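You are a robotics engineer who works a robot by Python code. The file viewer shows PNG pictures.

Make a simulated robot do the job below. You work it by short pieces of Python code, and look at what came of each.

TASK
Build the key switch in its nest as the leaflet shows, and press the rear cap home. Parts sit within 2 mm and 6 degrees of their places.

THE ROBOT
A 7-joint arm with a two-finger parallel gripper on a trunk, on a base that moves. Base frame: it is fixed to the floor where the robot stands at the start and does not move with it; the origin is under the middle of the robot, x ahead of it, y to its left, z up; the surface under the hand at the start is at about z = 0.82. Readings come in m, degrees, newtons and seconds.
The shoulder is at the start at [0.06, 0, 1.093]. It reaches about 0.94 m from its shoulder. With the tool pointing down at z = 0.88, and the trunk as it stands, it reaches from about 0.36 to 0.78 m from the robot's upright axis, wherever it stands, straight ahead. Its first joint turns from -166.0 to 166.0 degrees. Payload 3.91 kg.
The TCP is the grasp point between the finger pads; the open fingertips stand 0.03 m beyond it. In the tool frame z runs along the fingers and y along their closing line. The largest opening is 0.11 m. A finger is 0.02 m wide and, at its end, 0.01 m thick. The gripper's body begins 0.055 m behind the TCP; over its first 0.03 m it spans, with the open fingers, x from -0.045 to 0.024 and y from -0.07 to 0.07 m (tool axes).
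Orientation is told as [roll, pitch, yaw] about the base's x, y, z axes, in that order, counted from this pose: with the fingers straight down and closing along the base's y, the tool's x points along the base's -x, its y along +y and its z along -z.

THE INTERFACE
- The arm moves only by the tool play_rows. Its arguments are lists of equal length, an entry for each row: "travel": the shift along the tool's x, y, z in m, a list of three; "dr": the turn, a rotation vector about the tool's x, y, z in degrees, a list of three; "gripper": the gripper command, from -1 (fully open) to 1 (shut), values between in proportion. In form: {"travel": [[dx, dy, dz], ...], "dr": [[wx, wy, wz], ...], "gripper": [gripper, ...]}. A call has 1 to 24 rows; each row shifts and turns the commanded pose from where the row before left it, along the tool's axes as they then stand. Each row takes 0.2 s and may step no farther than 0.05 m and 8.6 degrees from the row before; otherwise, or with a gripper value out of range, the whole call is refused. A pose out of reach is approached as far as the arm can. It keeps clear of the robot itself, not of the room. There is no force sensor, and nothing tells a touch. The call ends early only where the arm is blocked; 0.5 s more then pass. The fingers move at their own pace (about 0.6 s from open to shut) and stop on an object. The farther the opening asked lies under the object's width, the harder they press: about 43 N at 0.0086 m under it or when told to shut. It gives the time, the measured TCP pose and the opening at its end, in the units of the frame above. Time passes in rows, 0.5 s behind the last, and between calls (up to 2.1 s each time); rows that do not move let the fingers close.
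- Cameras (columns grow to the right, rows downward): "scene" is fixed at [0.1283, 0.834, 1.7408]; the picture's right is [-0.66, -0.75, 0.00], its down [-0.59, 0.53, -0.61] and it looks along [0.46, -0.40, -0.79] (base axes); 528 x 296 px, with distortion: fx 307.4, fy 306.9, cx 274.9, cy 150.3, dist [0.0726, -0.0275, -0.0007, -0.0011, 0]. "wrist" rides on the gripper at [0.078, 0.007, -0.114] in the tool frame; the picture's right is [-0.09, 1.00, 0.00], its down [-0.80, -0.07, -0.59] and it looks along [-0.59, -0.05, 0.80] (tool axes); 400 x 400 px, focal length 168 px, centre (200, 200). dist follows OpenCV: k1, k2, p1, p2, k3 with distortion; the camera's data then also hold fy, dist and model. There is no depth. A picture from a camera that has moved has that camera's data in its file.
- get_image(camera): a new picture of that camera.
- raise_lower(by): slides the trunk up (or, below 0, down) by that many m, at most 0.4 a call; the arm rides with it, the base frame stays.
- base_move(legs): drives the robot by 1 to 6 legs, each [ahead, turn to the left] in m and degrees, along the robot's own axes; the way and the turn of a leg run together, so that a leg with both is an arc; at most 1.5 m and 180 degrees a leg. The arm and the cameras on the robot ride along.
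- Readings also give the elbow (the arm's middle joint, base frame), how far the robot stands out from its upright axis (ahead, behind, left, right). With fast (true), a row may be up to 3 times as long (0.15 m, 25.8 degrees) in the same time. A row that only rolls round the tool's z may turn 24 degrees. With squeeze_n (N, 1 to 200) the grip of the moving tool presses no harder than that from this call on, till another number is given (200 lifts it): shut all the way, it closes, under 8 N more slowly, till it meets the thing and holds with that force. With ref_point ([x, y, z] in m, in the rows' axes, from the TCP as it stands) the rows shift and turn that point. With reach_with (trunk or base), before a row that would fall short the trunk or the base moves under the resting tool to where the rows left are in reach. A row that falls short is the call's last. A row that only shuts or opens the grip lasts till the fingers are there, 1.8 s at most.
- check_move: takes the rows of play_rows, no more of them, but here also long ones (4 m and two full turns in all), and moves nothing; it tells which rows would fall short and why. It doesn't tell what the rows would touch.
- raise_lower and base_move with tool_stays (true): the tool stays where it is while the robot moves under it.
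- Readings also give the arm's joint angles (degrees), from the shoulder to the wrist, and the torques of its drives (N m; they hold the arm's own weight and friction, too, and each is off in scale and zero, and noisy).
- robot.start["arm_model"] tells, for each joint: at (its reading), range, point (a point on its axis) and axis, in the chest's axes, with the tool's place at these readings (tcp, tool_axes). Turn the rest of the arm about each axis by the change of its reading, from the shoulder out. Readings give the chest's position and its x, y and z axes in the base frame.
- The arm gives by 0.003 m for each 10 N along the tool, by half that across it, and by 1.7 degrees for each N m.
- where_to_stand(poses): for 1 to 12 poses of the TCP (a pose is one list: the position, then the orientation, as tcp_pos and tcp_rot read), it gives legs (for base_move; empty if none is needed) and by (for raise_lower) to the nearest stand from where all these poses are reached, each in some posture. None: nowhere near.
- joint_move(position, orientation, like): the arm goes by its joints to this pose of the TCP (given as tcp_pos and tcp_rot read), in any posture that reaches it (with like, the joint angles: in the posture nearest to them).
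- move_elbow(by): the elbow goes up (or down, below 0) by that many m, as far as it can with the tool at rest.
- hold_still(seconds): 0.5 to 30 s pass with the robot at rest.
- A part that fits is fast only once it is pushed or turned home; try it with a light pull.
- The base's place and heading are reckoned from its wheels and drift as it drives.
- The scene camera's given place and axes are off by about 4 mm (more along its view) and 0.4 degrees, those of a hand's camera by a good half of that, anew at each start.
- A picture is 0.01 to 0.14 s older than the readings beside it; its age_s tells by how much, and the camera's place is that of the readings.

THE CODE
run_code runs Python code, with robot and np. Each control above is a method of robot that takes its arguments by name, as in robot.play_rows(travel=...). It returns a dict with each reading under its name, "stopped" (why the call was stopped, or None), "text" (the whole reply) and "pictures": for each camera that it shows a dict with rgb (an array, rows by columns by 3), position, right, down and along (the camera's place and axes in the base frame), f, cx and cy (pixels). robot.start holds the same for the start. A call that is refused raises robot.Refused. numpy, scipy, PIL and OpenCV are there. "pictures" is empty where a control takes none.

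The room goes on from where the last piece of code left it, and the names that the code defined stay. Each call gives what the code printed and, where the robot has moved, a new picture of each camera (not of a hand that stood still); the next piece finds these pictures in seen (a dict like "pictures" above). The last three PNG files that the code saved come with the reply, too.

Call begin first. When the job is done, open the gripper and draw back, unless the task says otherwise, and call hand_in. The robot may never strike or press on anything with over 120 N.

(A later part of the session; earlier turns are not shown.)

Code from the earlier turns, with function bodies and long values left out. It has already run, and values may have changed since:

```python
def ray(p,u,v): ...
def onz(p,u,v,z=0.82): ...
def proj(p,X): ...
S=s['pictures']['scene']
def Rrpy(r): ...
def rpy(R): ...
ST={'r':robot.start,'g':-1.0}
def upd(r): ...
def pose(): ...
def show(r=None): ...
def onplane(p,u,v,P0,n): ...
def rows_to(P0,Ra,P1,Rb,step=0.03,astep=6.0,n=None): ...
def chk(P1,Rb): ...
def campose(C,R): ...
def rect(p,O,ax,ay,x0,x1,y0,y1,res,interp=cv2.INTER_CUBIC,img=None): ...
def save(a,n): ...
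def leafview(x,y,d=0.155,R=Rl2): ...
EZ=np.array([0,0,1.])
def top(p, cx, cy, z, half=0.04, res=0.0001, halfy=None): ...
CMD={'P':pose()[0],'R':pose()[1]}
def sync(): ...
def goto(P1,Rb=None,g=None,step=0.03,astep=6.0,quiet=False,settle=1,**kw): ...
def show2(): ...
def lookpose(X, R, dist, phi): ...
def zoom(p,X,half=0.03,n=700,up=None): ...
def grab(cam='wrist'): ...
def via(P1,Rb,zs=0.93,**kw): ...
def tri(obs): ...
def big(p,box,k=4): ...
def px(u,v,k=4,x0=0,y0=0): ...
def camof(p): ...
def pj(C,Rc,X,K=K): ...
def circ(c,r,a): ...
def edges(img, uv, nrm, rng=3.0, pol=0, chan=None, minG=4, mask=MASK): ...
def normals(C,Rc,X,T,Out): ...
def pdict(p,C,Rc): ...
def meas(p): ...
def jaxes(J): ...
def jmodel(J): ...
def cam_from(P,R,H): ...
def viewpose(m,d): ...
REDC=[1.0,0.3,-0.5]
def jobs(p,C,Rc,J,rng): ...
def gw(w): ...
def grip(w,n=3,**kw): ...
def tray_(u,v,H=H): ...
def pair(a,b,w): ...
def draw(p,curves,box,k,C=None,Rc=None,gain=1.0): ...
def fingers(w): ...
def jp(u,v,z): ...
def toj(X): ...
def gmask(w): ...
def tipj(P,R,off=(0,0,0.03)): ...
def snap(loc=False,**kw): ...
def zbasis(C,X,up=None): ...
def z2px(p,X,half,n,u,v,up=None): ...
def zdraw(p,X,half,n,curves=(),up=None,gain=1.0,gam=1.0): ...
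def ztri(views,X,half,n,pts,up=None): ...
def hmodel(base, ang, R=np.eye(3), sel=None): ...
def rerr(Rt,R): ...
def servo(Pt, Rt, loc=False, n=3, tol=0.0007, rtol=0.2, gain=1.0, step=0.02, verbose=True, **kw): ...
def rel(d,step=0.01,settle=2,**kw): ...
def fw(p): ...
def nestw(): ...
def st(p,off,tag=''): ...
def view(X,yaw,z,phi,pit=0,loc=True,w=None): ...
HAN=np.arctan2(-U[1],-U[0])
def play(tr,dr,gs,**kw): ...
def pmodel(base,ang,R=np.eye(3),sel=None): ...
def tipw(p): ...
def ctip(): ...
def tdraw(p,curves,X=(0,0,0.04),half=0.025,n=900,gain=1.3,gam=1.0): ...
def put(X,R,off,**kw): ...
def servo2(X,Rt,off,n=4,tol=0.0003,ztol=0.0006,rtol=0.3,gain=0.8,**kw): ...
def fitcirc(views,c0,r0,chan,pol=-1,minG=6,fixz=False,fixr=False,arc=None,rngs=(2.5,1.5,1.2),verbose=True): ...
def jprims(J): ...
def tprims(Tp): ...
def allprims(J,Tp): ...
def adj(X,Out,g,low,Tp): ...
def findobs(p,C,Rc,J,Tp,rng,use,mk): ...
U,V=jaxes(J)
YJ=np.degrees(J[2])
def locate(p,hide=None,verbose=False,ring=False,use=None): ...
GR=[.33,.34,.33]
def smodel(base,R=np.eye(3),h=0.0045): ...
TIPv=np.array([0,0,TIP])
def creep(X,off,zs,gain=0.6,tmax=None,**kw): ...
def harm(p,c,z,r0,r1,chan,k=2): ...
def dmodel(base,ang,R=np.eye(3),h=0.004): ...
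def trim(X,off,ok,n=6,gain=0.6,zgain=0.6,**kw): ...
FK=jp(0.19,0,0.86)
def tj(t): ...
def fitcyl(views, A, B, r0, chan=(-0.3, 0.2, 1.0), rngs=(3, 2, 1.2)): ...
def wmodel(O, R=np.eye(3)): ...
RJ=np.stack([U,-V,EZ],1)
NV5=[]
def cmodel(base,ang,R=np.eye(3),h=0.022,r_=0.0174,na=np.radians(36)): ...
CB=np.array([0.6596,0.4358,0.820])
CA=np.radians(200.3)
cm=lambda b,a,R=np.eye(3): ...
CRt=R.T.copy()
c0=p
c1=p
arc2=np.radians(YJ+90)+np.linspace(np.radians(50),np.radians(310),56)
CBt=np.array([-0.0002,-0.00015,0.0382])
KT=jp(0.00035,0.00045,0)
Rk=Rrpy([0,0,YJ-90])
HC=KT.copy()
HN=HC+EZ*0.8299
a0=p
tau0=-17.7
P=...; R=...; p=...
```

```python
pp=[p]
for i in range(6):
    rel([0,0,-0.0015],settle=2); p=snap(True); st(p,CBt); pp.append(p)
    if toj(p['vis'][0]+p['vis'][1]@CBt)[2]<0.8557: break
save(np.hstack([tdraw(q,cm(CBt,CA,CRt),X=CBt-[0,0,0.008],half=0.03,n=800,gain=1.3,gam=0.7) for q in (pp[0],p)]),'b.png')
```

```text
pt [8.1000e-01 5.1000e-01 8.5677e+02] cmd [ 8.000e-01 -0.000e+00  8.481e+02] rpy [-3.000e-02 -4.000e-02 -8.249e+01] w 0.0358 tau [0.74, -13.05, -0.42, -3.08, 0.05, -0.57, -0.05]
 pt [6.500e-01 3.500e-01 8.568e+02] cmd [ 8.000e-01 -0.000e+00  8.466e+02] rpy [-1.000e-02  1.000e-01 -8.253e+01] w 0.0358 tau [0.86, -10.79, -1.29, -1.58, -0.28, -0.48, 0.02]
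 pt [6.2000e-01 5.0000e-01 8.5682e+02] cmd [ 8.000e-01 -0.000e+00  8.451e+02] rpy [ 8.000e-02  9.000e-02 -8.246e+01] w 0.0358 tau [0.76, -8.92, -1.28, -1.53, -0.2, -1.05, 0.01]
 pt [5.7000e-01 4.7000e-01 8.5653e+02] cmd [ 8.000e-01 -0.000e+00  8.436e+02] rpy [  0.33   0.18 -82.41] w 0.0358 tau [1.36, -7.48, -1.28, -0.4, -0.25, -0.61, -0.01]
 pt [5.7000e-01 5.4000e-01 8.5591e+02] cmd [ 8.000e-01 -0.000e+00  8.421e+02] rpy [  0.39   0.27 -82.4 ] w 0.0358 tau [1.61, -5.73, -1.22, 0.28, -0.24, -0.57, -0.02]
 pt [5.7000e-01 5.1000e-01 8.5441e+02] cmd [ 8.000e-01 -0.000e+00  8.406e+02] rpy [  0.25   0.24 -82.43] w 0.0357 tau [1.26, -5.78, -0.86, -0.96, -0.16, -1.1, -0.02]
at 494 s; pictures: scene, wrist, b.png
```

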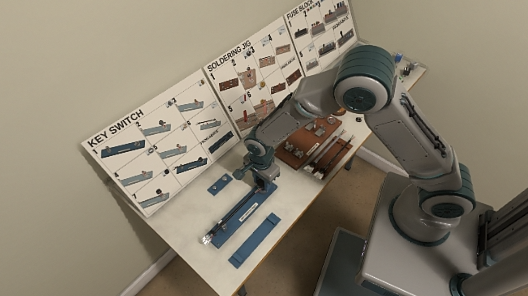

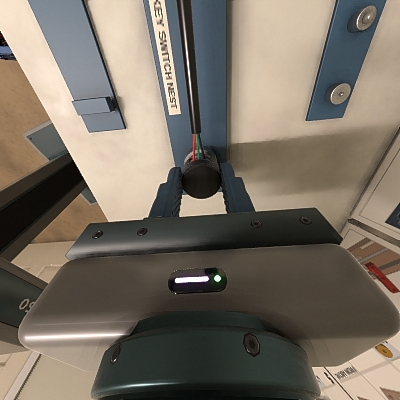

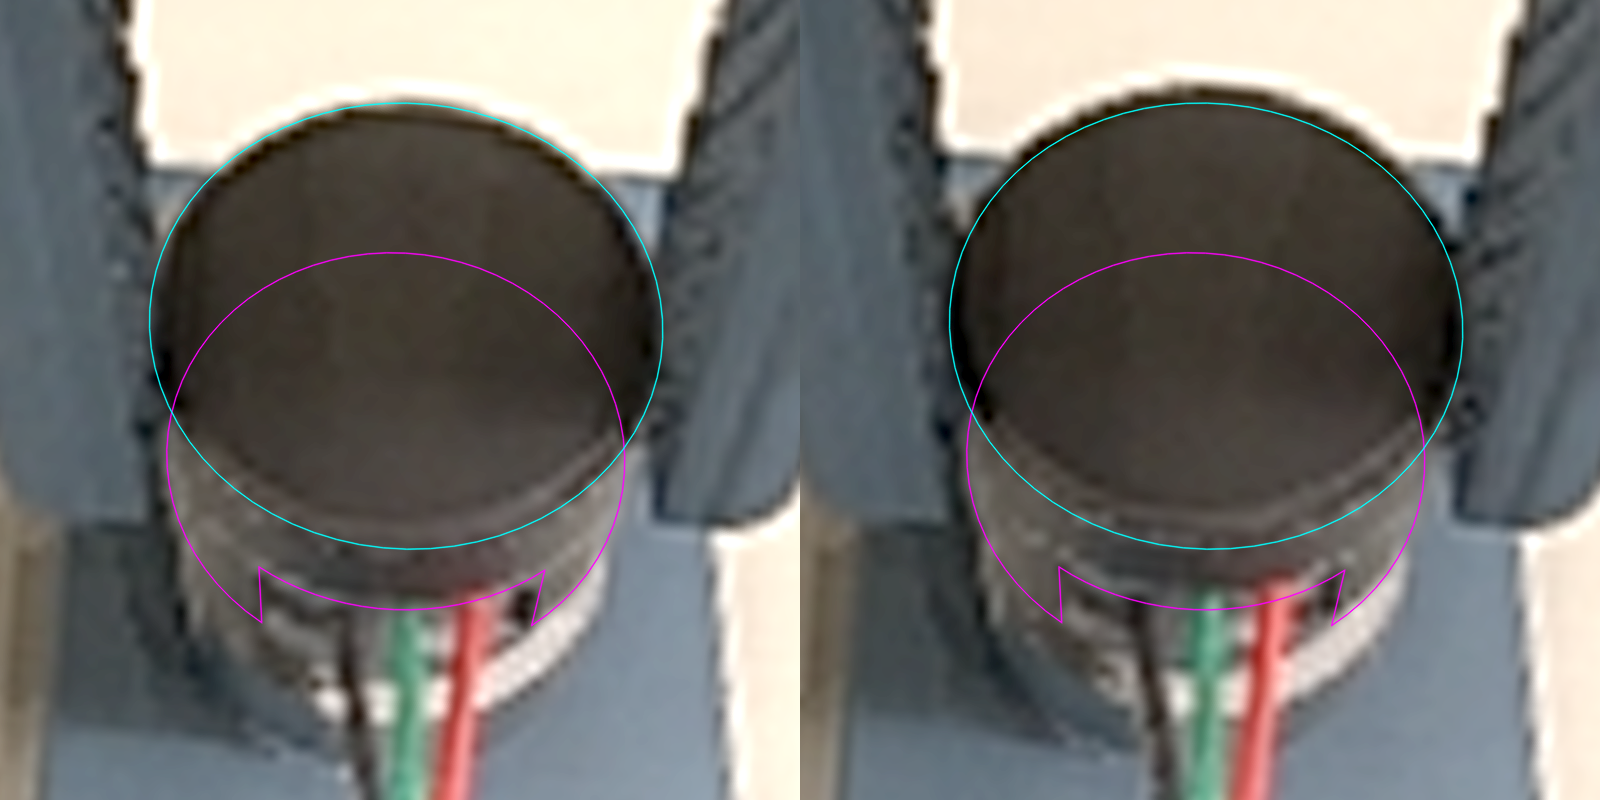

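```python
rel([0,0,0.011],step=0.003,settle=2); p=snap(True); st(p,CBt)
grip(0.055,n=4); rel([0,0,0.04],step=0.012)
X=jp(0,0,0.86); NV6=[]
for yaw,z,phi,pit in [(YJ-90,0.915,30,-20),(YJ-50,0.92,30,-25),(YJ+90,0.92,30,-20),(YJ+130,0.92,30,-20)]:
    if yaw>90 and len(NV6)==2: goto(jp(0,0,0.94),Rrpy([0,0,YJ]),quiet=True); goto(jp(0,0,0.94),Rrpy([0,0,YJ+80]),quiet=True)
    NV6.append(view(X,yaw,z,phi,pit,w=0.11)); print(ST['r']['joint angles'],(NV6[-1]['sd'][:3]*1000).round(2))
CN=KT+EZ*0.8568; CAN=np.radians(YJ+90)
save(np.vstack([np.hstack([zdraw(p,X,0.034,400,(cm(CN,CAN)+hmodel(HN,HAN,sel=[2,3]))*k,gain=1.3,gam=0.7) for p in NV6]) for k in (0,1)]),'a.png')
```

```text
pt [-3.2000e-01  2.7000e-01  8.5471e+02] cmd [ 8.000e-01 -0.000e+00  8.516e+02] rpy [  0.24   0.19 -82.41] w 0.0355 tau [1.64, -16.44, -1.41, -3.59, -0.19, 0.11, -0.07]
[-33.4, 41.1, -19.6, 101.8, -5.3, 50.0, 127.2] [0.08 0.08 0.11]
[-41.4, 33.5, -19.4, 118.1, -27.1, 33.3, 114.3] [0.12 0.1  0.2 ]
[48.7, 43.0, 50.2, 117.6, -23.5, 30.8, -62.1] [0.14 0.24 0.28]
[45.0, 55.7, 57.0, 100.2, -31.5, 55.9, -92.9] [0.13 0.14 0.15]
at 510 s; pictures: scene, wrist, a.png
```

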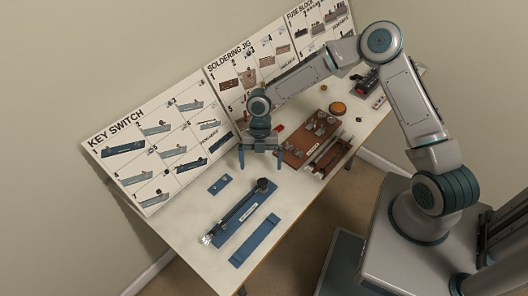

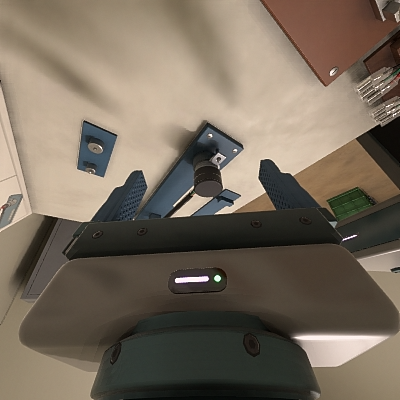

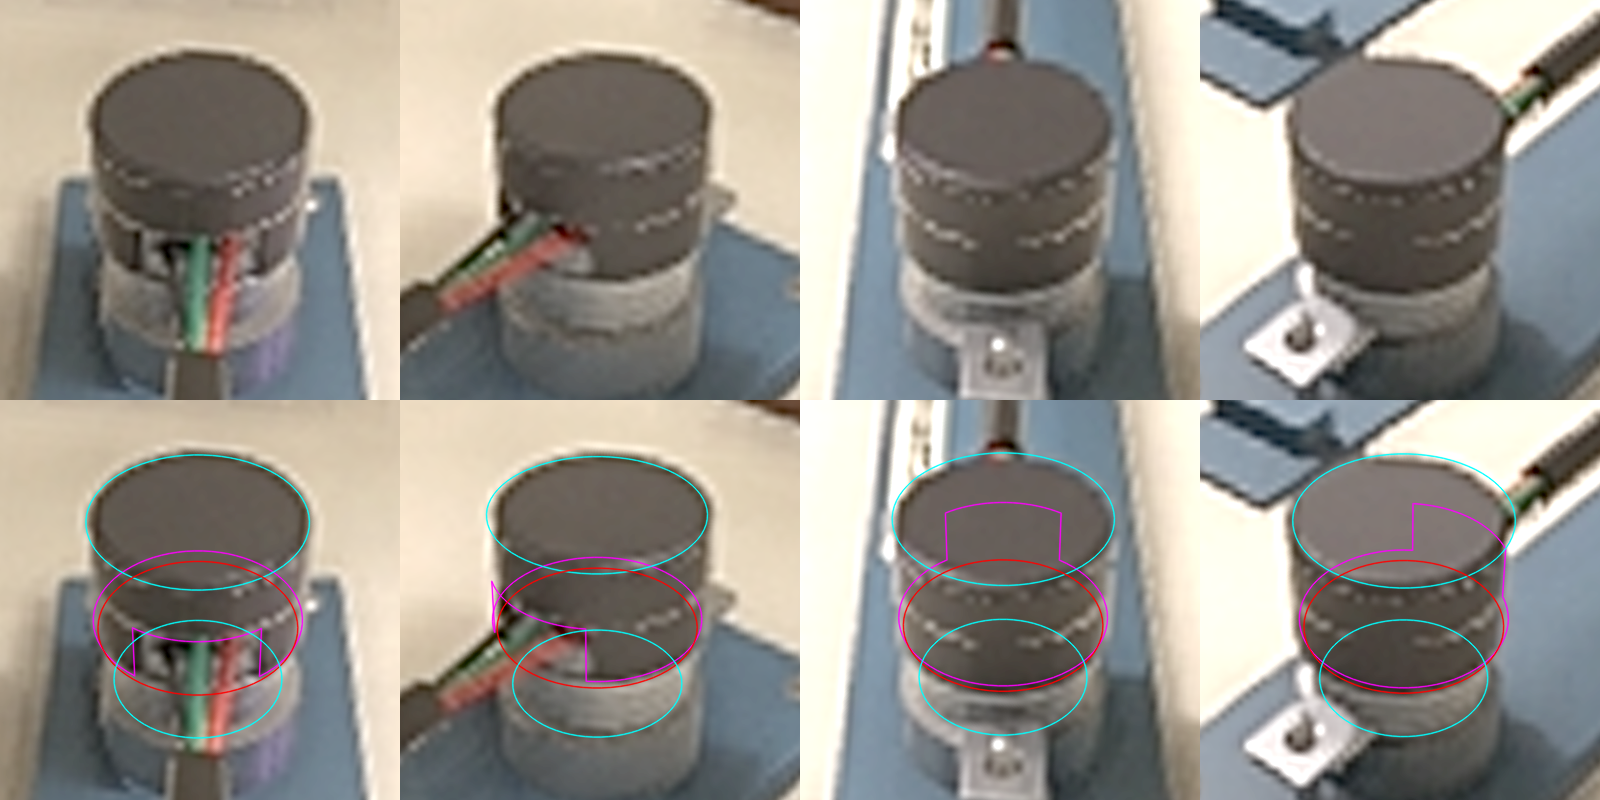

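```python
goto(jp(0,0,0.94),Rrpy([0,0,YJ+80]),quiet=True); goto(jp(0,0,0.94),Rrpy([0,0,YJ]),quiet=True)
t0=view(jp(0,0,0.878),YJ,0.925,0,w=0.11); print(ST['r']['joint angles'])
cc=fitcirc([t0],jp(-0.0005,0.0003,0.8775),0.0179,[0,0.3,0.7],pol=1,fixz=True)
KC=np.array([cc[0],cc[1],0]); Rj=Rrpy([0,0,YJ])
put(KC+EZ*0.895,Rj,TIPv,g=1.0,quiet=True,squeeze_n=30); grip(0.0,n=10)
p=servo2(KC+EZ*0.885,Rj,TIPv,n=3,tol=0.0007,rtol=0.4,verbose=True)
p=creep(KC,TIPv,[0.882,0.880],gain=0.3,tmax=1.5)
for i in range(14):
    rel([0,0,-0.0015],settle=2); p=snap(True); st(p,TIPv)
    if ST['r']['joint torques'][1]>7.5: break
save(zdraw(t0,jp(0,0,0.87),0.035,700,cm(KC+EZ*0.8565,CAN),gain=1.3,gam=0.7),'a.png')
```

```text
[9.1, 40.2, 15.9, 96.9, -14.5, 45.1, 29.4]
circle [0.56464 0.50416 0.8775  0.01801] jig [-6.600e-01  1.400e-01  8.775e+02] n [49] med 0.06
n 113 med 0.14 d [-0.54 -0.18 -0.63] sd [0.12 0.13 0.22]
  pt [ -1.78  -1.66 897.13] e [  1.11   1.8  -12.13] deg [0.06 0.08 0.16] w 0.0001 tau [0.56, -17.16, 1.55, -5.69, -0.02, -0.04]
n 106 med 0.14 d [-0.43  0.86 -0.11] sd [0.11 0.12 0.22]
  pt [7.0000e-02 8.0000e-02 8.8699e+02] e [-0.73  0.05 -1.99] deg [0.06 0.14 0.11] w 0.0001 tau [0.51, -17.45, 1.14, -5.0, 0.0, -0.17]
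n 106 med 0.15 d [-0.43 -0.02  0.07] sd [0.11 0.12 0.21]
  pt [ -1.     0.9  885.14] e [ 0.34 -0.76 -0.14] deg [0.09 0.1  0.11] w 0.0001 tau [0.25, -17.29, 1.36, -5.57, 0.01, -0.02]
n 105 med 0.14 d [-0.43  0.01  0.16] sd [0.11 0.12 0.21]
  pt [-9.7000e-01  8.5000e-01  8.8529e+02] e [ 0.31 -0.72 -0.29] deg [0.09 0.1  0.11] w 0.0001 tau [0.37, -17.3, 1.44, -5.19, 0.02, -0.07]
  z 882.12 e uv [0.31 0.84] rpy [-0.08 -0.04  7.4 ] w 0.0001 tau [0.5, -17.36, 1.43, -5.23, 0.01, -0.09]
  z 879.41 e uv [0.85 0.14] rpy [-0.08 -0.09  7.37] w 0.0001 tau [0.12, -16.96, 1.36, -4.93, -0.07, -0.13]
 pt [-7.9000e-01  6.4000e-01  8.7898e+02] cmd [1.000e-01 1.000e+00 8.767e+02] rpy [-0.1  -0.12  7.39] w 0.0001 tau [0.18, -16.18, 1.29, -4.97, -0.02, -0.26, 0.0]
 pt [-9.4000e-01  4.9000e-01  8.7901e+02] cmd [1.000e-01 1.000e+00 8.752e+02] rpy [-0.05 -0.2   7.39] w 0.0001 tau [0.63, -15.55, 1.07, -3.31, 0.01, 0.05, -0.03]
 pt [-7.6000e-01  6.3000e-01  8.7897e+02] cmd [1.000e-01 1.000e+00 8.737e+02] rpy [-0.12 -0.18  7.38] w 0.0001 tau [0.3, -14.22, 1.0, -4.01, -0.03, -0.18, -0.03]
 pt [-7.6000e-01  6.5000e-01  8.7895e+02] cmd [1.000e-01 1.000e+00 8.722e+02] rpy [-0.13 -0.17  7.39] w 0.0001 tau [0.42, -13.49, 0.96, -3.75, -0.01, -0.35, 0.0]
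 pt [-7.3000e-01  6.9000e-01  8.7882e+02] cmd [1.000e-01 1.000e+00 8.707e+02] rpy [-0.12 -0.19  7.38] w 0.0001 tau [0.32, -11.6, 0.6, -2.93, -0.04, -0.51, -0.02]
 pt [-4.1000e-01  7.6000e-01  8.7875e+02] cmd [1.000e-01 1.000e+00 8.692e+02] rpy [-0.2  -0.17  7.28] w 0.0001 tau [-0.73, -10.18, 1.17, -3.01, 0.1, -0.88, 0.05]
 pt [-6.3000e-01  7.5000e-01  8.7855e+02] cmd [1.000e-01 1.000e+00 8.677e+02] rpy [-0.12 -0.19  7.3 ] w 0.0001 tau [-0.07, -9.56, 1.05, -2.18, 0.03, -0.84, -0.02]
 pt [-6.000e-01  7.500e-01  8.787e+02] cmd [1.000e-01 1.000e+00 8.662e+02] rpy [-0.12 -0.26  7.36] w 0.0001 tau [0.22, -7.72, 0.51, -1.09, -0.04, -0.8, -0.06]
 pt [-5.9000e-01  8.0000e-01  8.7865e+02] cmd [1.000e-01 1.000e+00 8.647e+02] rpy [-0.12 -0.27  7.35] w 0.0001 tau [0.35, -6.48, 0.2, -0.92, -0.08, -0.85, -0.04]
 pt [-6.2000e-01  8.3000e-01  8.7853e+02] cmd [1.000e-01 1.000e+00 8.632e+02] rpy [-0.06 -0.29  7.35] w 0.0001 tau [0.41, -4.73, 0.07, -0.02, -0.02, -0.9, -0.03]
 pt [-6.3000e-01  7.1000e-01  8.7856e+02] cmd [1.000e-01 1.000e+00 8.617e+02] rpy [-0.07 -0.36  7.28] w 0.0001 tau [0.07, -2.55, -0.33, 0.74, -0.09, -1.08, -0.04]
 pt [-6.2000e-01  8.7000e-01  8.7861e+02] cmd [1.000e-01 1.000e+00 8.602e+02] rpy [-0.03 -0.28  7.35] w 0.0001 tau [0.87, -1.63, -1.06, 0.83, -0.31, -1.2, -0.04]
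 pt [-6.1000e-01  8.7000e-01  8.7841e+02] cmd [1.000e-01 1.000e+00 8.587e+02] rpy [ 0.   -0.36  7.34] w 0.0001 tau [0.09, -0.81, -0.77, 1.7, -0.2, -1.2, -0.02]
 pt [-6.3000e-01  8.5000e-01  8.7839e+02] cmd [1.000e-01 1.000e+00 8.572e+02] rpy [ 0.03 -0.42  7.33] w 0.0001 tau [0.07, 1.22, -0.86, 2.53, -0.12, -1.29, -0.05]
at 533 s; pictures: scene, wrist, a.png
```

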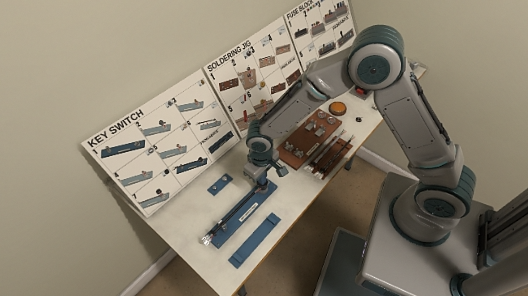

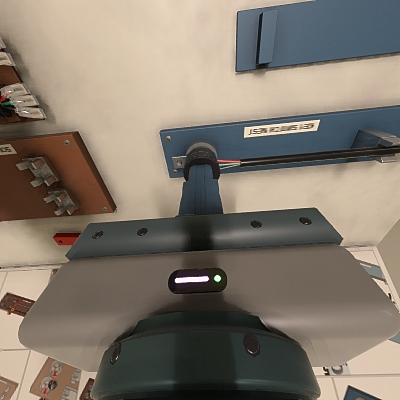

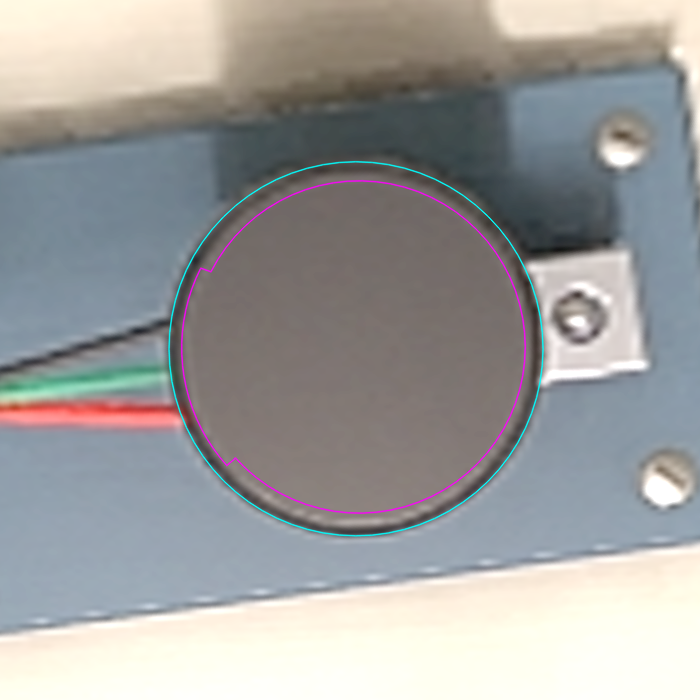

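```python
rel([0,0,0.021],step=0.004,settle=2); p=snap(True); st(p,TIPv)
rel([0,0,0.03],step=0.01); grip(0.055,n=4,squeeze_n=200)
t1=view(jp(0,0,0.878),YJ+90,0.925,0,w=0.055)
cc=fitcirc([t1],jp(-0.0006,0.0003,0.8775),0.0179,[0,0.3,0.7],pol=1,fixz=True); KC=np.array([cc[0],cc[1],0])
Rn=Rrpy([0,0,YJ+90])
put(KC+EZ*0.89,Rn,TIPv,quiet=True,step=0.015,settle=2)
p=servo2(KC+EZ*0.885,Rn,TIPv,n=3,tol=0.0007,rtol=0.3)
p=creep(KC,TIPv,[0.875,0.868,0.865],gain=0.4,tmax=1.5)
p=trim(KC+EZ*0.865,TIPv,lambda e:abs(e[1])<0.3 and abs(e[0])<0.8 and abs(e[2])<1.5,n=8,gain=0.3)
grip(0.040,n=2,squeeze_n=15); grip(0.0,n=5); q0=snap(True); st(q0,TIPv)
rel([0,0,0.002],step=0.001); q1=snap(True); st(q1,TIPv)
rel([0,0,0.002],step=0.001); q2=snap(True); st(q2,TIPv)
P,R=q0['vis']; cur=[((c-P)@R,col) for c,col in hmodel(KC+EZ*0.8299,HAN,sel=[5,6])+cm(KC+EZ*0.8568,CAN)]
save(np.hstack([tdraw(q,cur,X=(0.012,0,0.04),half=0.035,n=530,gain=1.2,gam=0.8) for q in (q0,q1,q2)]),'b.png')
```

```text
pt [ 5.0000e-01 -4.0000e-02  8.8138e+02] cmd [1.000e-01 1.000e+00 8.782e+02] rpy [-0.11 -0.07  7.38] w 0.0001 tau [0.58, -16.95, 1.52, -5.3, -0.07, -0.1, -0.01]
circle [0.56522 0.50474 0.8775  0.01804] jig [-1.600e-01  7.800e-01  8.775e+02] n [53] med 0.08
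  pt [-1.570e+00  3.200e-01  8.926e+02] e [ 1.42  0.46 -7.6 ] deg [0.16 0.05 0.19] w 0.0551 tau [-0.11, -16.31, 3.31, -5.28, -0.06, 0.02]
  pt [-8.1000e-01  3.2000e-01  8.8542e+02] e [ 0.65  0.46 -0.42] deg [ 0.21 -0.01  0.19] w 0.0551 tau [0.33, -17.27, 4.06, -4.52, -0.05, -0.09]
  pt [2.3000e-01 1.0400e+00 8.8579e+02] e [-0.39 -0.26 -0.79] deg [ 0.22 -0.03  0.17] w 0.0551 tau [0.27, -16.67, 3.44, -5.19, -0.02, 0.02]
  pt [1.3000e-01 1.0100e+00 8.8562e+02] e [-0.29 -0.23 -0.62] deg [ 0.22 -0.03  0.16] w 0.0551 tau [0.48, -17.06, 3.53, -4.87, -0.05, -0.05]
  z 872.74 e uv [-0.02 -0.29] rpy [5.000e-02 1.700e-01 9.734e+01] w 0.0551 tau [0.22, -17.36, 3.74, -5.0, 0.0, -0.06]
  z 868.8 e uv [-0.09 -0.67] rpy [4.000e-02 1.900e-01 9.733e+01] w 0.0551 tau [-0.2, -16.84, 3.45, -4.98, -0.11, -0.09]
  z 864.65 e uv [-0.26 -0.63] rpy [6.000e-02 2.400e-01 9.734e+01] w 0.0551 tau [0.3, -17.69, 3.72, -4.42, -0.05, -0.1]
  e uvz [-0.26 -0.63  0.37] tool [ 0.26  0.63 -0.37] rpy [6.000e-02 2.400e-01 9.733e+01] tau [0.3, -17.69, 3.72, -4.42, -0.05, -0.1]
  e uvz [-0.21 -0.76  0.28] tool [ 0.21  0.76 -0.28] rpy [6.000e-02 2.400e-01 9.734e+01] tau [0.28, -17.42, 3.57, -4.73, -0.04, -0.06]
  e uvz [ 0.45  0.04 -0.61] tool [-0.45 -0.04  0.61] rpy [4.000e-02 1.700e-01 9.734e+01] tau [0.4, -16.97, 3.73, -4.79, -0.01, -0.04]
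 pt [-3.5000e-01  6.6000e-01  8.6509e+02] cmd [9.000e-01 4.000e-01 8.641e+02] rpy [ 0.12  0.19 97.35] w 0.0359 tau [0.67, -17.78, 3.73, -4.77, -0.05, -0.09, -0.03]
 pt [-1.0400e+00  2.0000e-02  8.6699e+02] cmd [9.000e-01 4.000e-01 8.661e+02] rpy [ 0.12  0.26 97.37] w 0.0359 tau [0.32, -17.05, 3.66, -4.99, -0.04, -0.04, 0.02]
 pt [-9.8000e-01  5.5000e-01  8.6819e+02] cmd [9.000e-01 4.000e-01 8.681e+02] rpy [ 0.12  0.17 97.34] w 0.0359 tau [0.65, -17.95, 3.66, -5.1, -0.07, -0.04, -0.01]
at 554 s; pictures: scene, wrist, b.png
```

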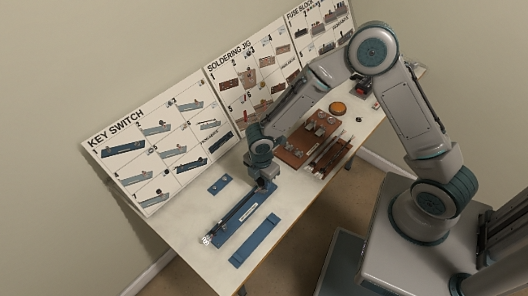

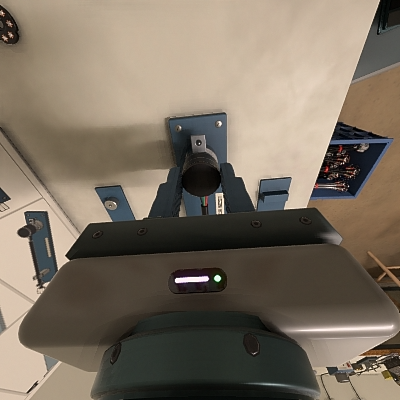

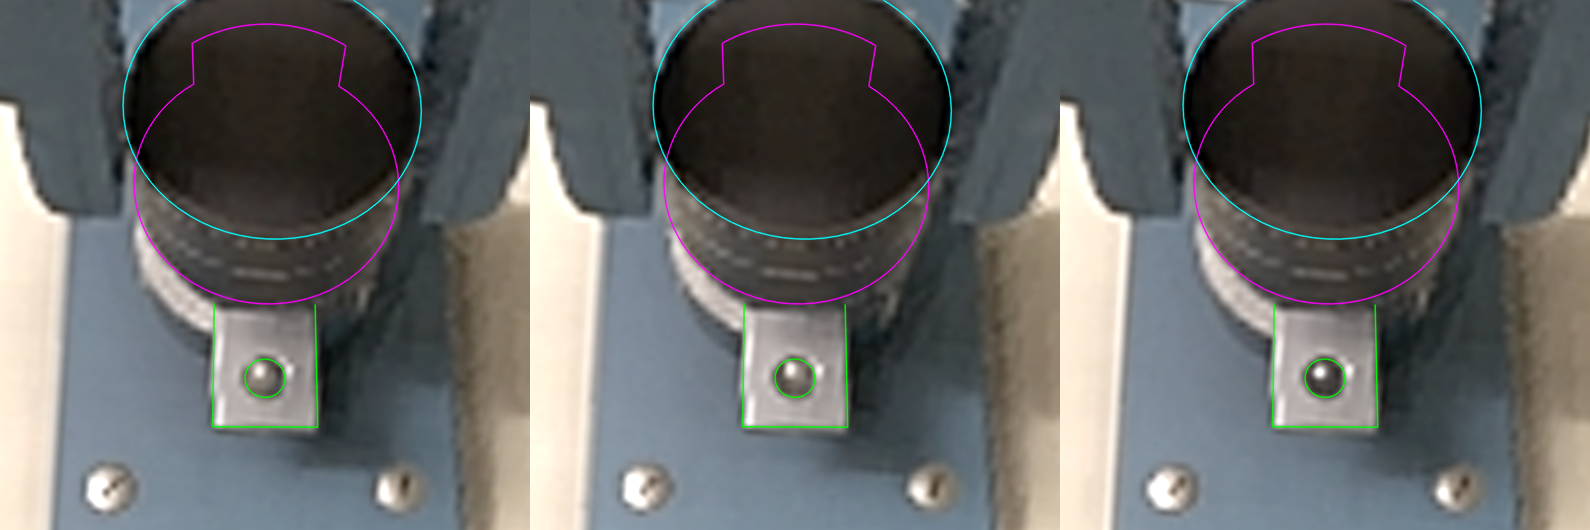

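```python
rel(0.0007*U+[0,0,0.0012],step=0.001,settle=3); q3=snap(True); st(q3,TIPv)
P0,R0_=q0['vis']
Xw=np.array([KC+EZ*0.8464-0.0317*U+v*V for v in np.linspace(-0.005,0.005,11)]); Xt=(Xw-P0)@R0_
def edgeoff(q,Xs):
    uv,n=normals(*q['cam'],Xs,np.tile(V,(len(Xs),1)),np.tile(-U,(len(Xs),1)))
    e,ok,b=edges(q['rgb'],uv,n,2.5,pol=-1,chan=REDC,minG=4,mask=None); return round(float(np.median(((e-uv)*n).sum(1)[ok])),2)
for q in (q0,q1,q2,q3):
    P,R=q['vis']; print('if it stayed',edgeoff(q,Xw),' if it follows the cap',edgeoff(q,P+Xt@R.T))
save(np.hstack([tdraw(q,[],X=(0.016,0,0.045),half=0.028,n=800,gain=1.2,gam=0.8) for q in (q0,q3)]),'b.png')
```

```text
pt [-3.0000e-02  7.5000e-01  8.6973e+02] cmd [1.600e+00 4.000e-01 8.693e+02] rpy [ 0.14  0.28 97.36] w 0.0359 tau [0.18, -17.92, 3.82, -4.94, -0.06, -0.22, 0.02]
if it stayed -0.18  if it follows the cap -0.18
if it stayed 0.05  if it follows the cap -0.16
if it stayed -0.4  if it follows the cap -0.18
if it stayed -1.79  if it follows the cap -0.14
at 556 s; pictures: scene, wrist, b.png
```

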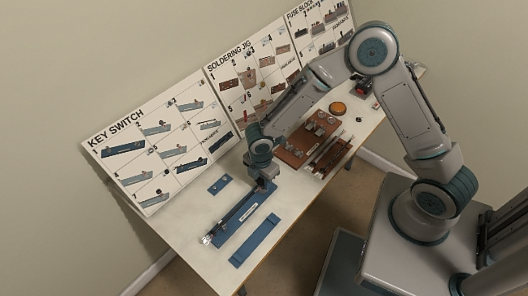

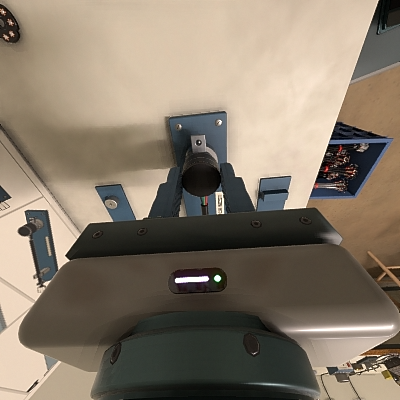

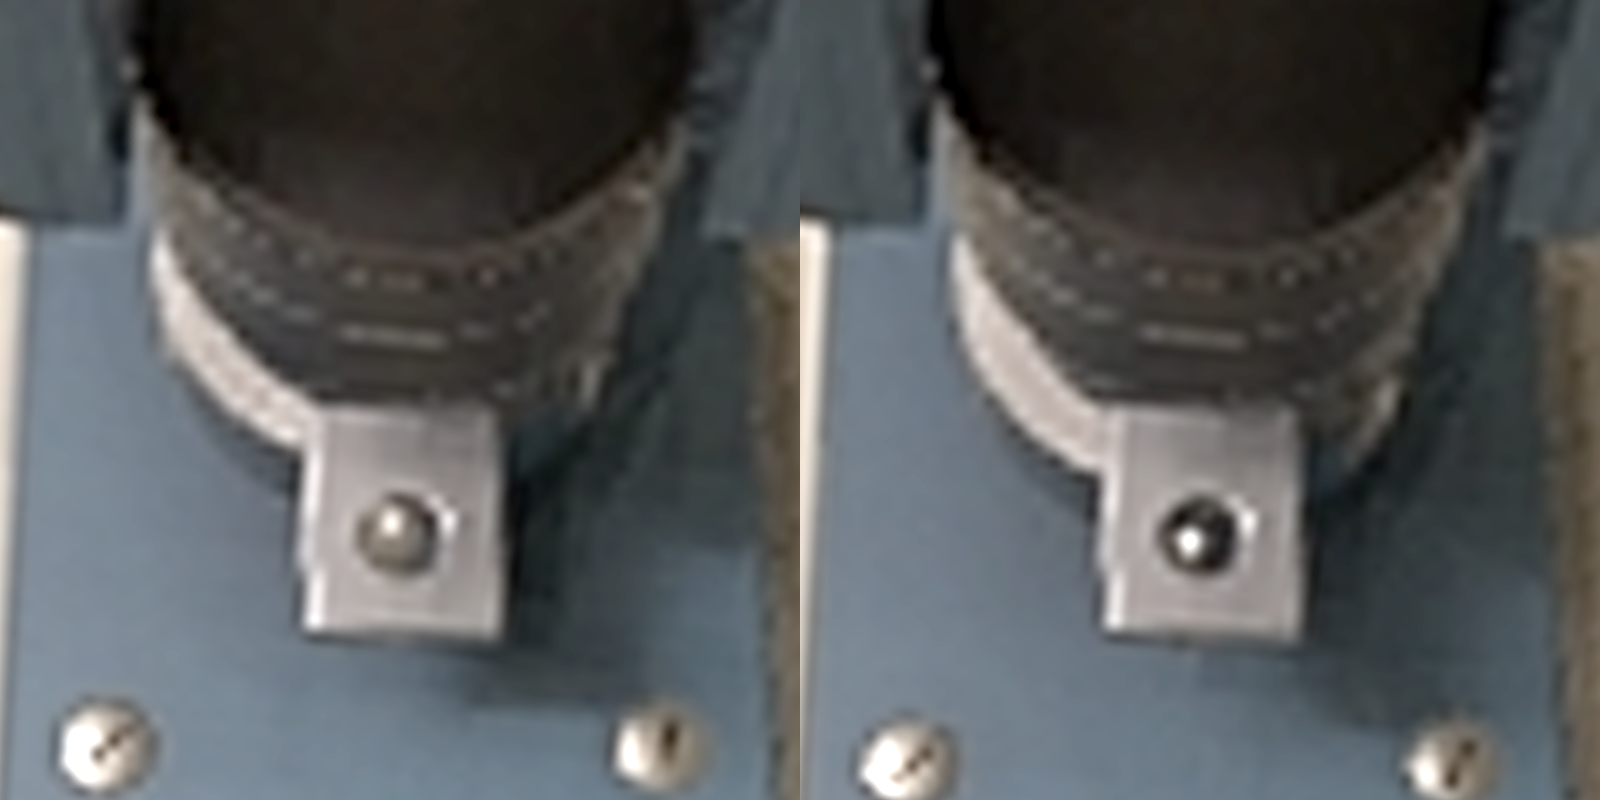

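```python
KCt=R0_.T@(KC+EZ*0.8299-P0); print(KCt*1000); KCt[1]=0
p=creep(jp(0,0.0002,0),KCt,[0.8325,0.8312],gain=0.4,tmax=2.0)
p=trim(jp(0,0.0002,0.831),KCt,lambda e:np.hypot(e[0],e[1])<0.4 and abs(e[2])<0.9,n=8,gain=0.3,zgain=0.3)
tau0=-17.7
for i in range(6):
    rel([0,0,-0.001],settle=2); p=snap(True); st(p,KCt)
    if ST['r']['joint torques'][1]-tau0>1.8: break
grip(0.06,n=5); rel([0,0,0.045],step=0.012)
X=jp(0,0,0.865); NV7=[]
for yaw,z,phi in [(YJ+90,0.925,30),(YJ,0.925,0),(YJ,0.925,30),(YJ-90,0.92,32)]:
    NV7.append(view(X,yaw,z,phi,w=0.11))
fk=view(FK,YJ,0.92,5); fk2=view(FK,YJ-60,0.92,28)
cc=fitcirc([NV7[1]],jp(0,0.0003,0.8775),0.0179,[0,0.3,0.7],pol=1,fixz=True)
ideal=cm(jp(0,0,0.8565),CAN)+hmodel(jp(0,0,0.8299),HAN,sel=[5,6])+wmodel(jp(0,0,0.8584),RJ)[4:]
save(np.vstack([np.hstack([zdraw(p,X,0.04,530,ideal,gain=1.2,gam=0.8) for p in NV7[:3]]),np.hstack([zdraw(NV7[3],X,0.04,530,ideal,gain=1.2,gam=0.8)]+[zdraw(q,FK,0.04,530,ideal[-1:],gain=1.2) for q in (fk,fk2)])]),'a.png')
```

```text
[-0.31015836 -0.19514076 66.18507889]
  z 832.02 e uv [-0.19 -0.43] rpy [ 0.18  0.22 97.34] w 0.0359 tau [0.06, -17.77, 3.68, -4.96, -0.1, -0.26]
  z 832.12 e uv [-0.16 -0.44] rpy [ 0.17  0.23 97.33] w 0.0359 tau [0.43, -17.73, 3.92, -5.03, -0.05, -0.14]
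  e uvz [-0.17 -0.44 -1.13] tool [0.17 0.44 1.13] rpy [ 0.17  0.22 97.33] tau [0.43, -17.73, 3.92, -5.03, -0.05, -0.14]
  e uvz [-0.16 -0.44 -1.15] tool [0.15 0.44 1.15] rpy [ 0.17  0.22 97.33] tau [0.4, -17.86, 3.89, -5.19, -0.04, -0.17]
  e uvz [ 0.49  0.35 -0.91] tool [-0.5  -0.35  0.91] rpy [7.000e-02 2.000e-01 9.733e+01] tau [0.25, -17.69, 3.81, -4.88, -0.02, -0.08]
  e uvz [ 0.46  0.32 -0.85] tool [-0.47 -0.32  0.85] rpy [8.000e-02 2.000e-01 9.733e+01] tau [0.54, -17.64, 3.79, -4.88, -0.04, -0.05]
  e uvz [0.27 0.19 0.63] tool [-0.27 -0.19 -0.64] rpy [ 0.13  0.21 97.32] tau [0.4, -17.95, 3.75, -4.82, -0.02, -0.06]
 pt [ 3.7000e-01 -5.4000e-01  8.3006e+02] cmd [  2.   -0.  829.1] rpy [5.000e-02 2.400e-01 9.734e+01] w 0.0359 tau [0.34, -17.56, 3.75, -4.8, 0.02, -0.07, -0.02]
 pt [ 4.0000e-01 -5.4000e-01  8.2987e+02] cmd [  2.   -0.  828.1] rpy [ 0.1   0.34 97.3 ] w 0.0359 tau [0.52, -16.2, 3.61, -4.26, 0.04, -0.08, -0.02]
 pt [ 3.5000e-01 -4.8000e-01  8.2992e+02] cmd [  2.   -0.  827.1] rpy [ 0.21  0.23 97.33] w 0.0359 tau [1.28, -15.07, 2.65, -4.28, -0.2, -0.07, -0.07]
circle [0.56401 0.50542 0.8775  0.01802] jig [ 6.700e-01 -3.300e-01  8.775e+02] n [51] med 0.07
at 579 s; pictures: scene, wrist, a.png
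```

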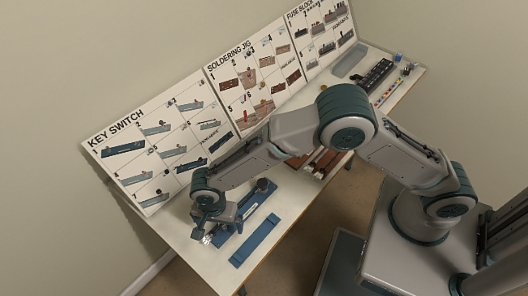

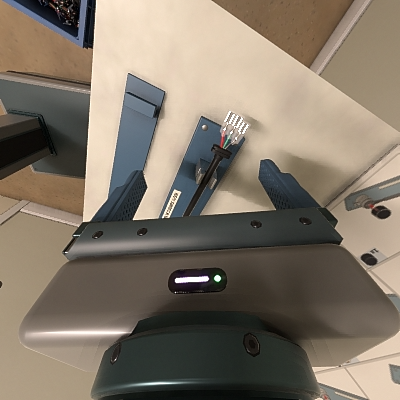

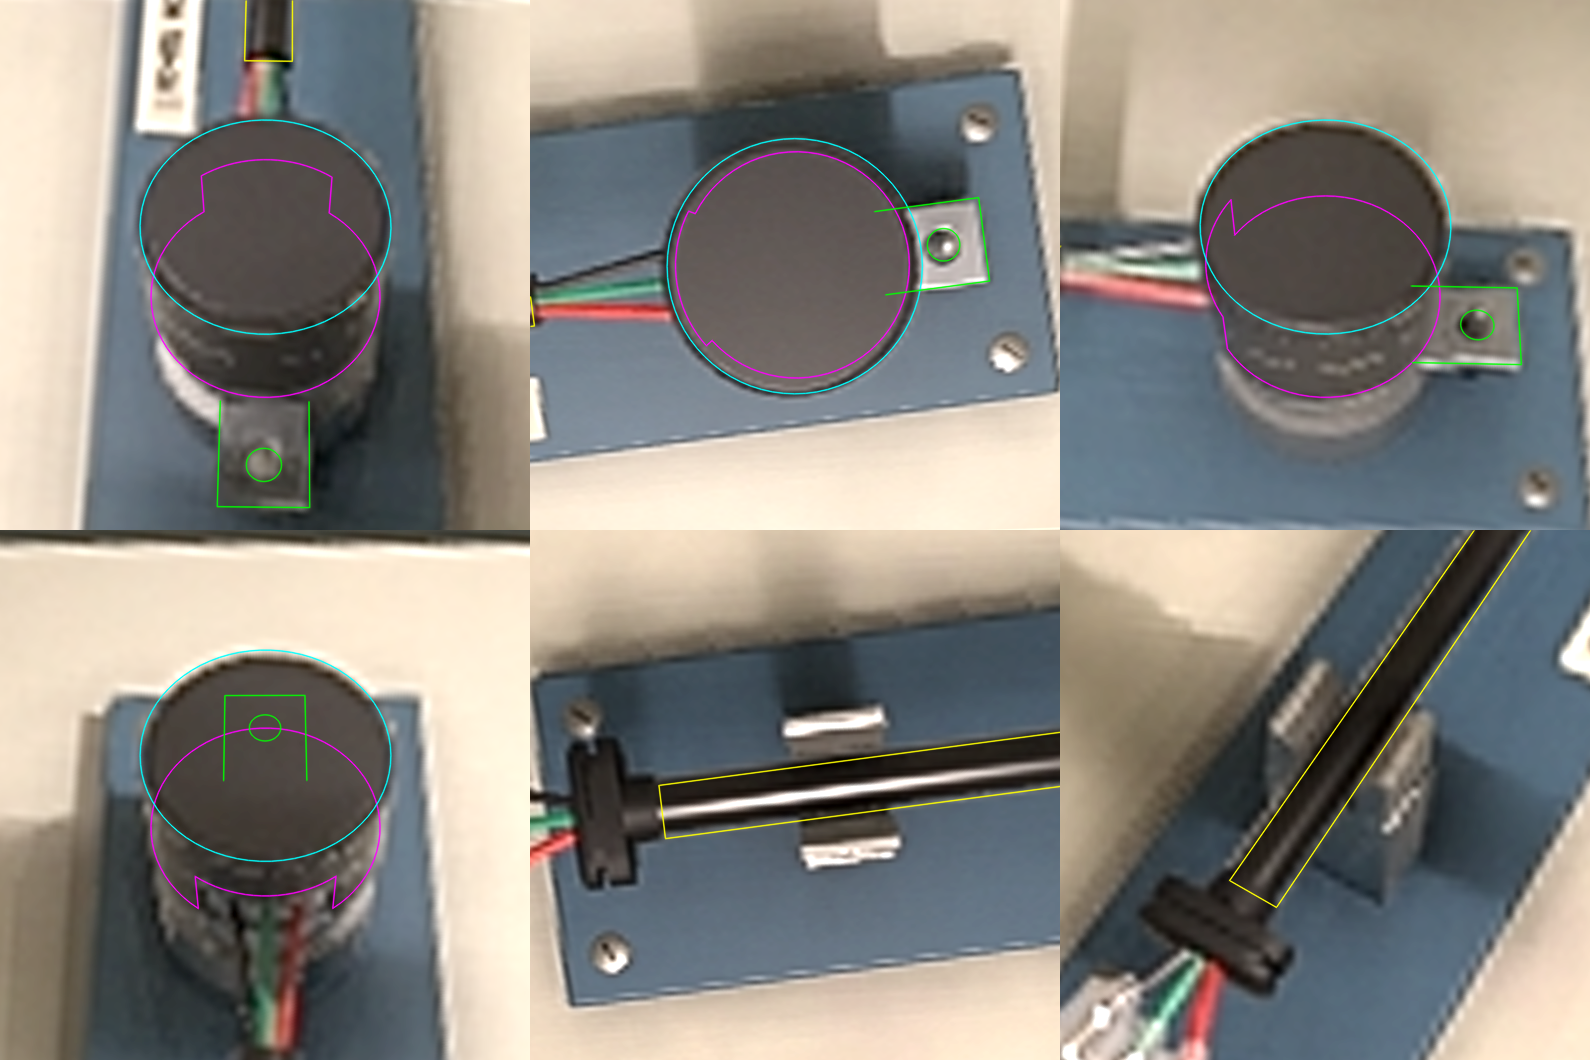

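```python
goto(CMD['P']+[0,0,0.08],quiet=True)
goto([0.52,0.50,1.12],Rrpy([0,0,8]),g=-1.0,quiet=True)
pw=snap()
goto([0.47,0.05,1.17],Rrpy([0,0,0]),settle=2)
sc=grab('scene')
save(np.hstack([big(S,(160,40,440,290),3),big(sc,(160,40,440,290),3)]),'a.png')
save(top(pw['c'],0.58,0.56,0.835,0.2,0.0005,0.3),'b.png')
```

```text
t 587.1 pos [0.4667, 0.048, 1.1695] rot [0.0, 0.2, -0.3] w 0.1098 err mm [-3.3 -2.  -0.5] deg [ 0.   0.2 -0.3] q [33.2, 1.0, -26.3, 110.8, 0.4, 68.4, -36.0] tau [0.3, -8.87, -0.09, -7.55, -0.11, -0.08, 0.04]
at 587 s; pictures: scene, wrist, a.png, b.png
```

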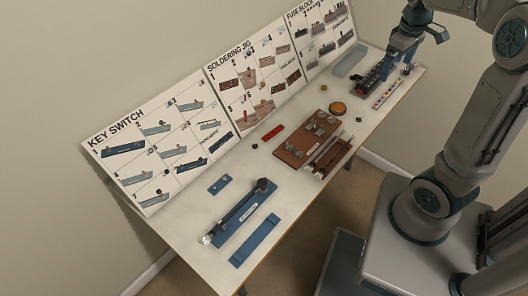

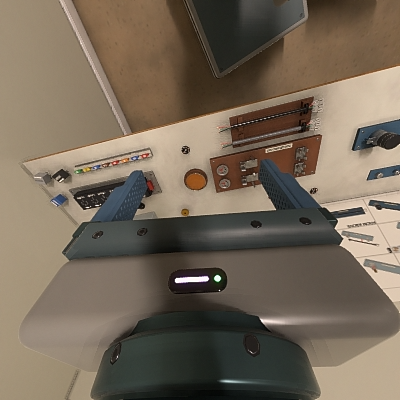

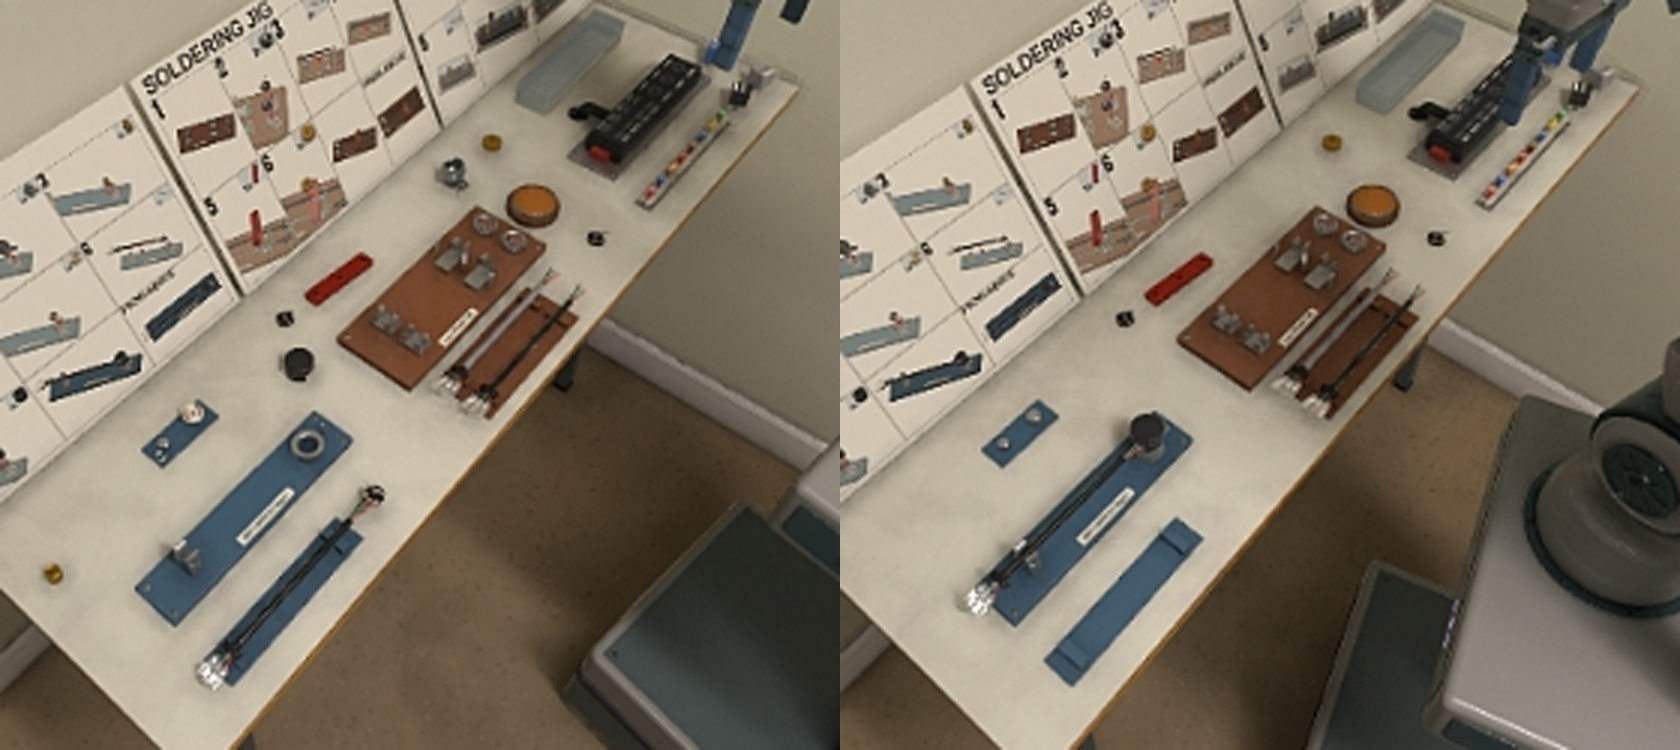

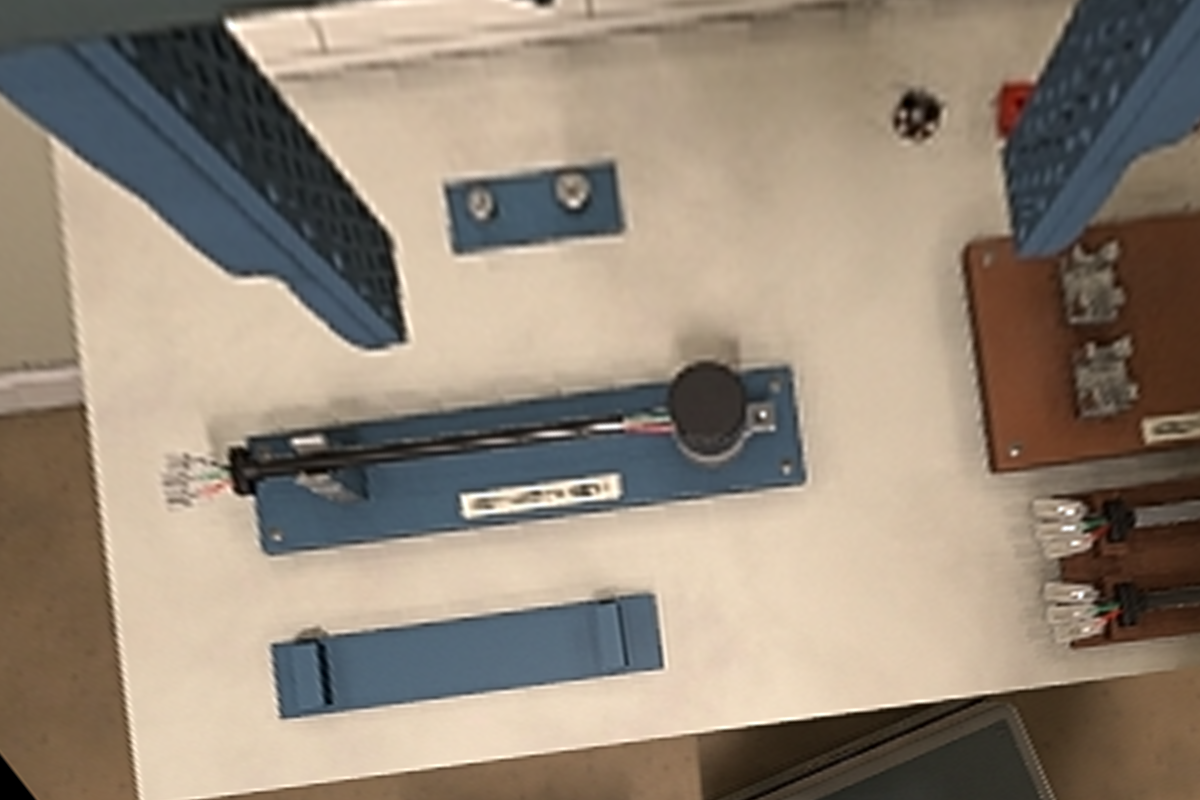

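Request:
hand_in()

```text
Handed in.
```

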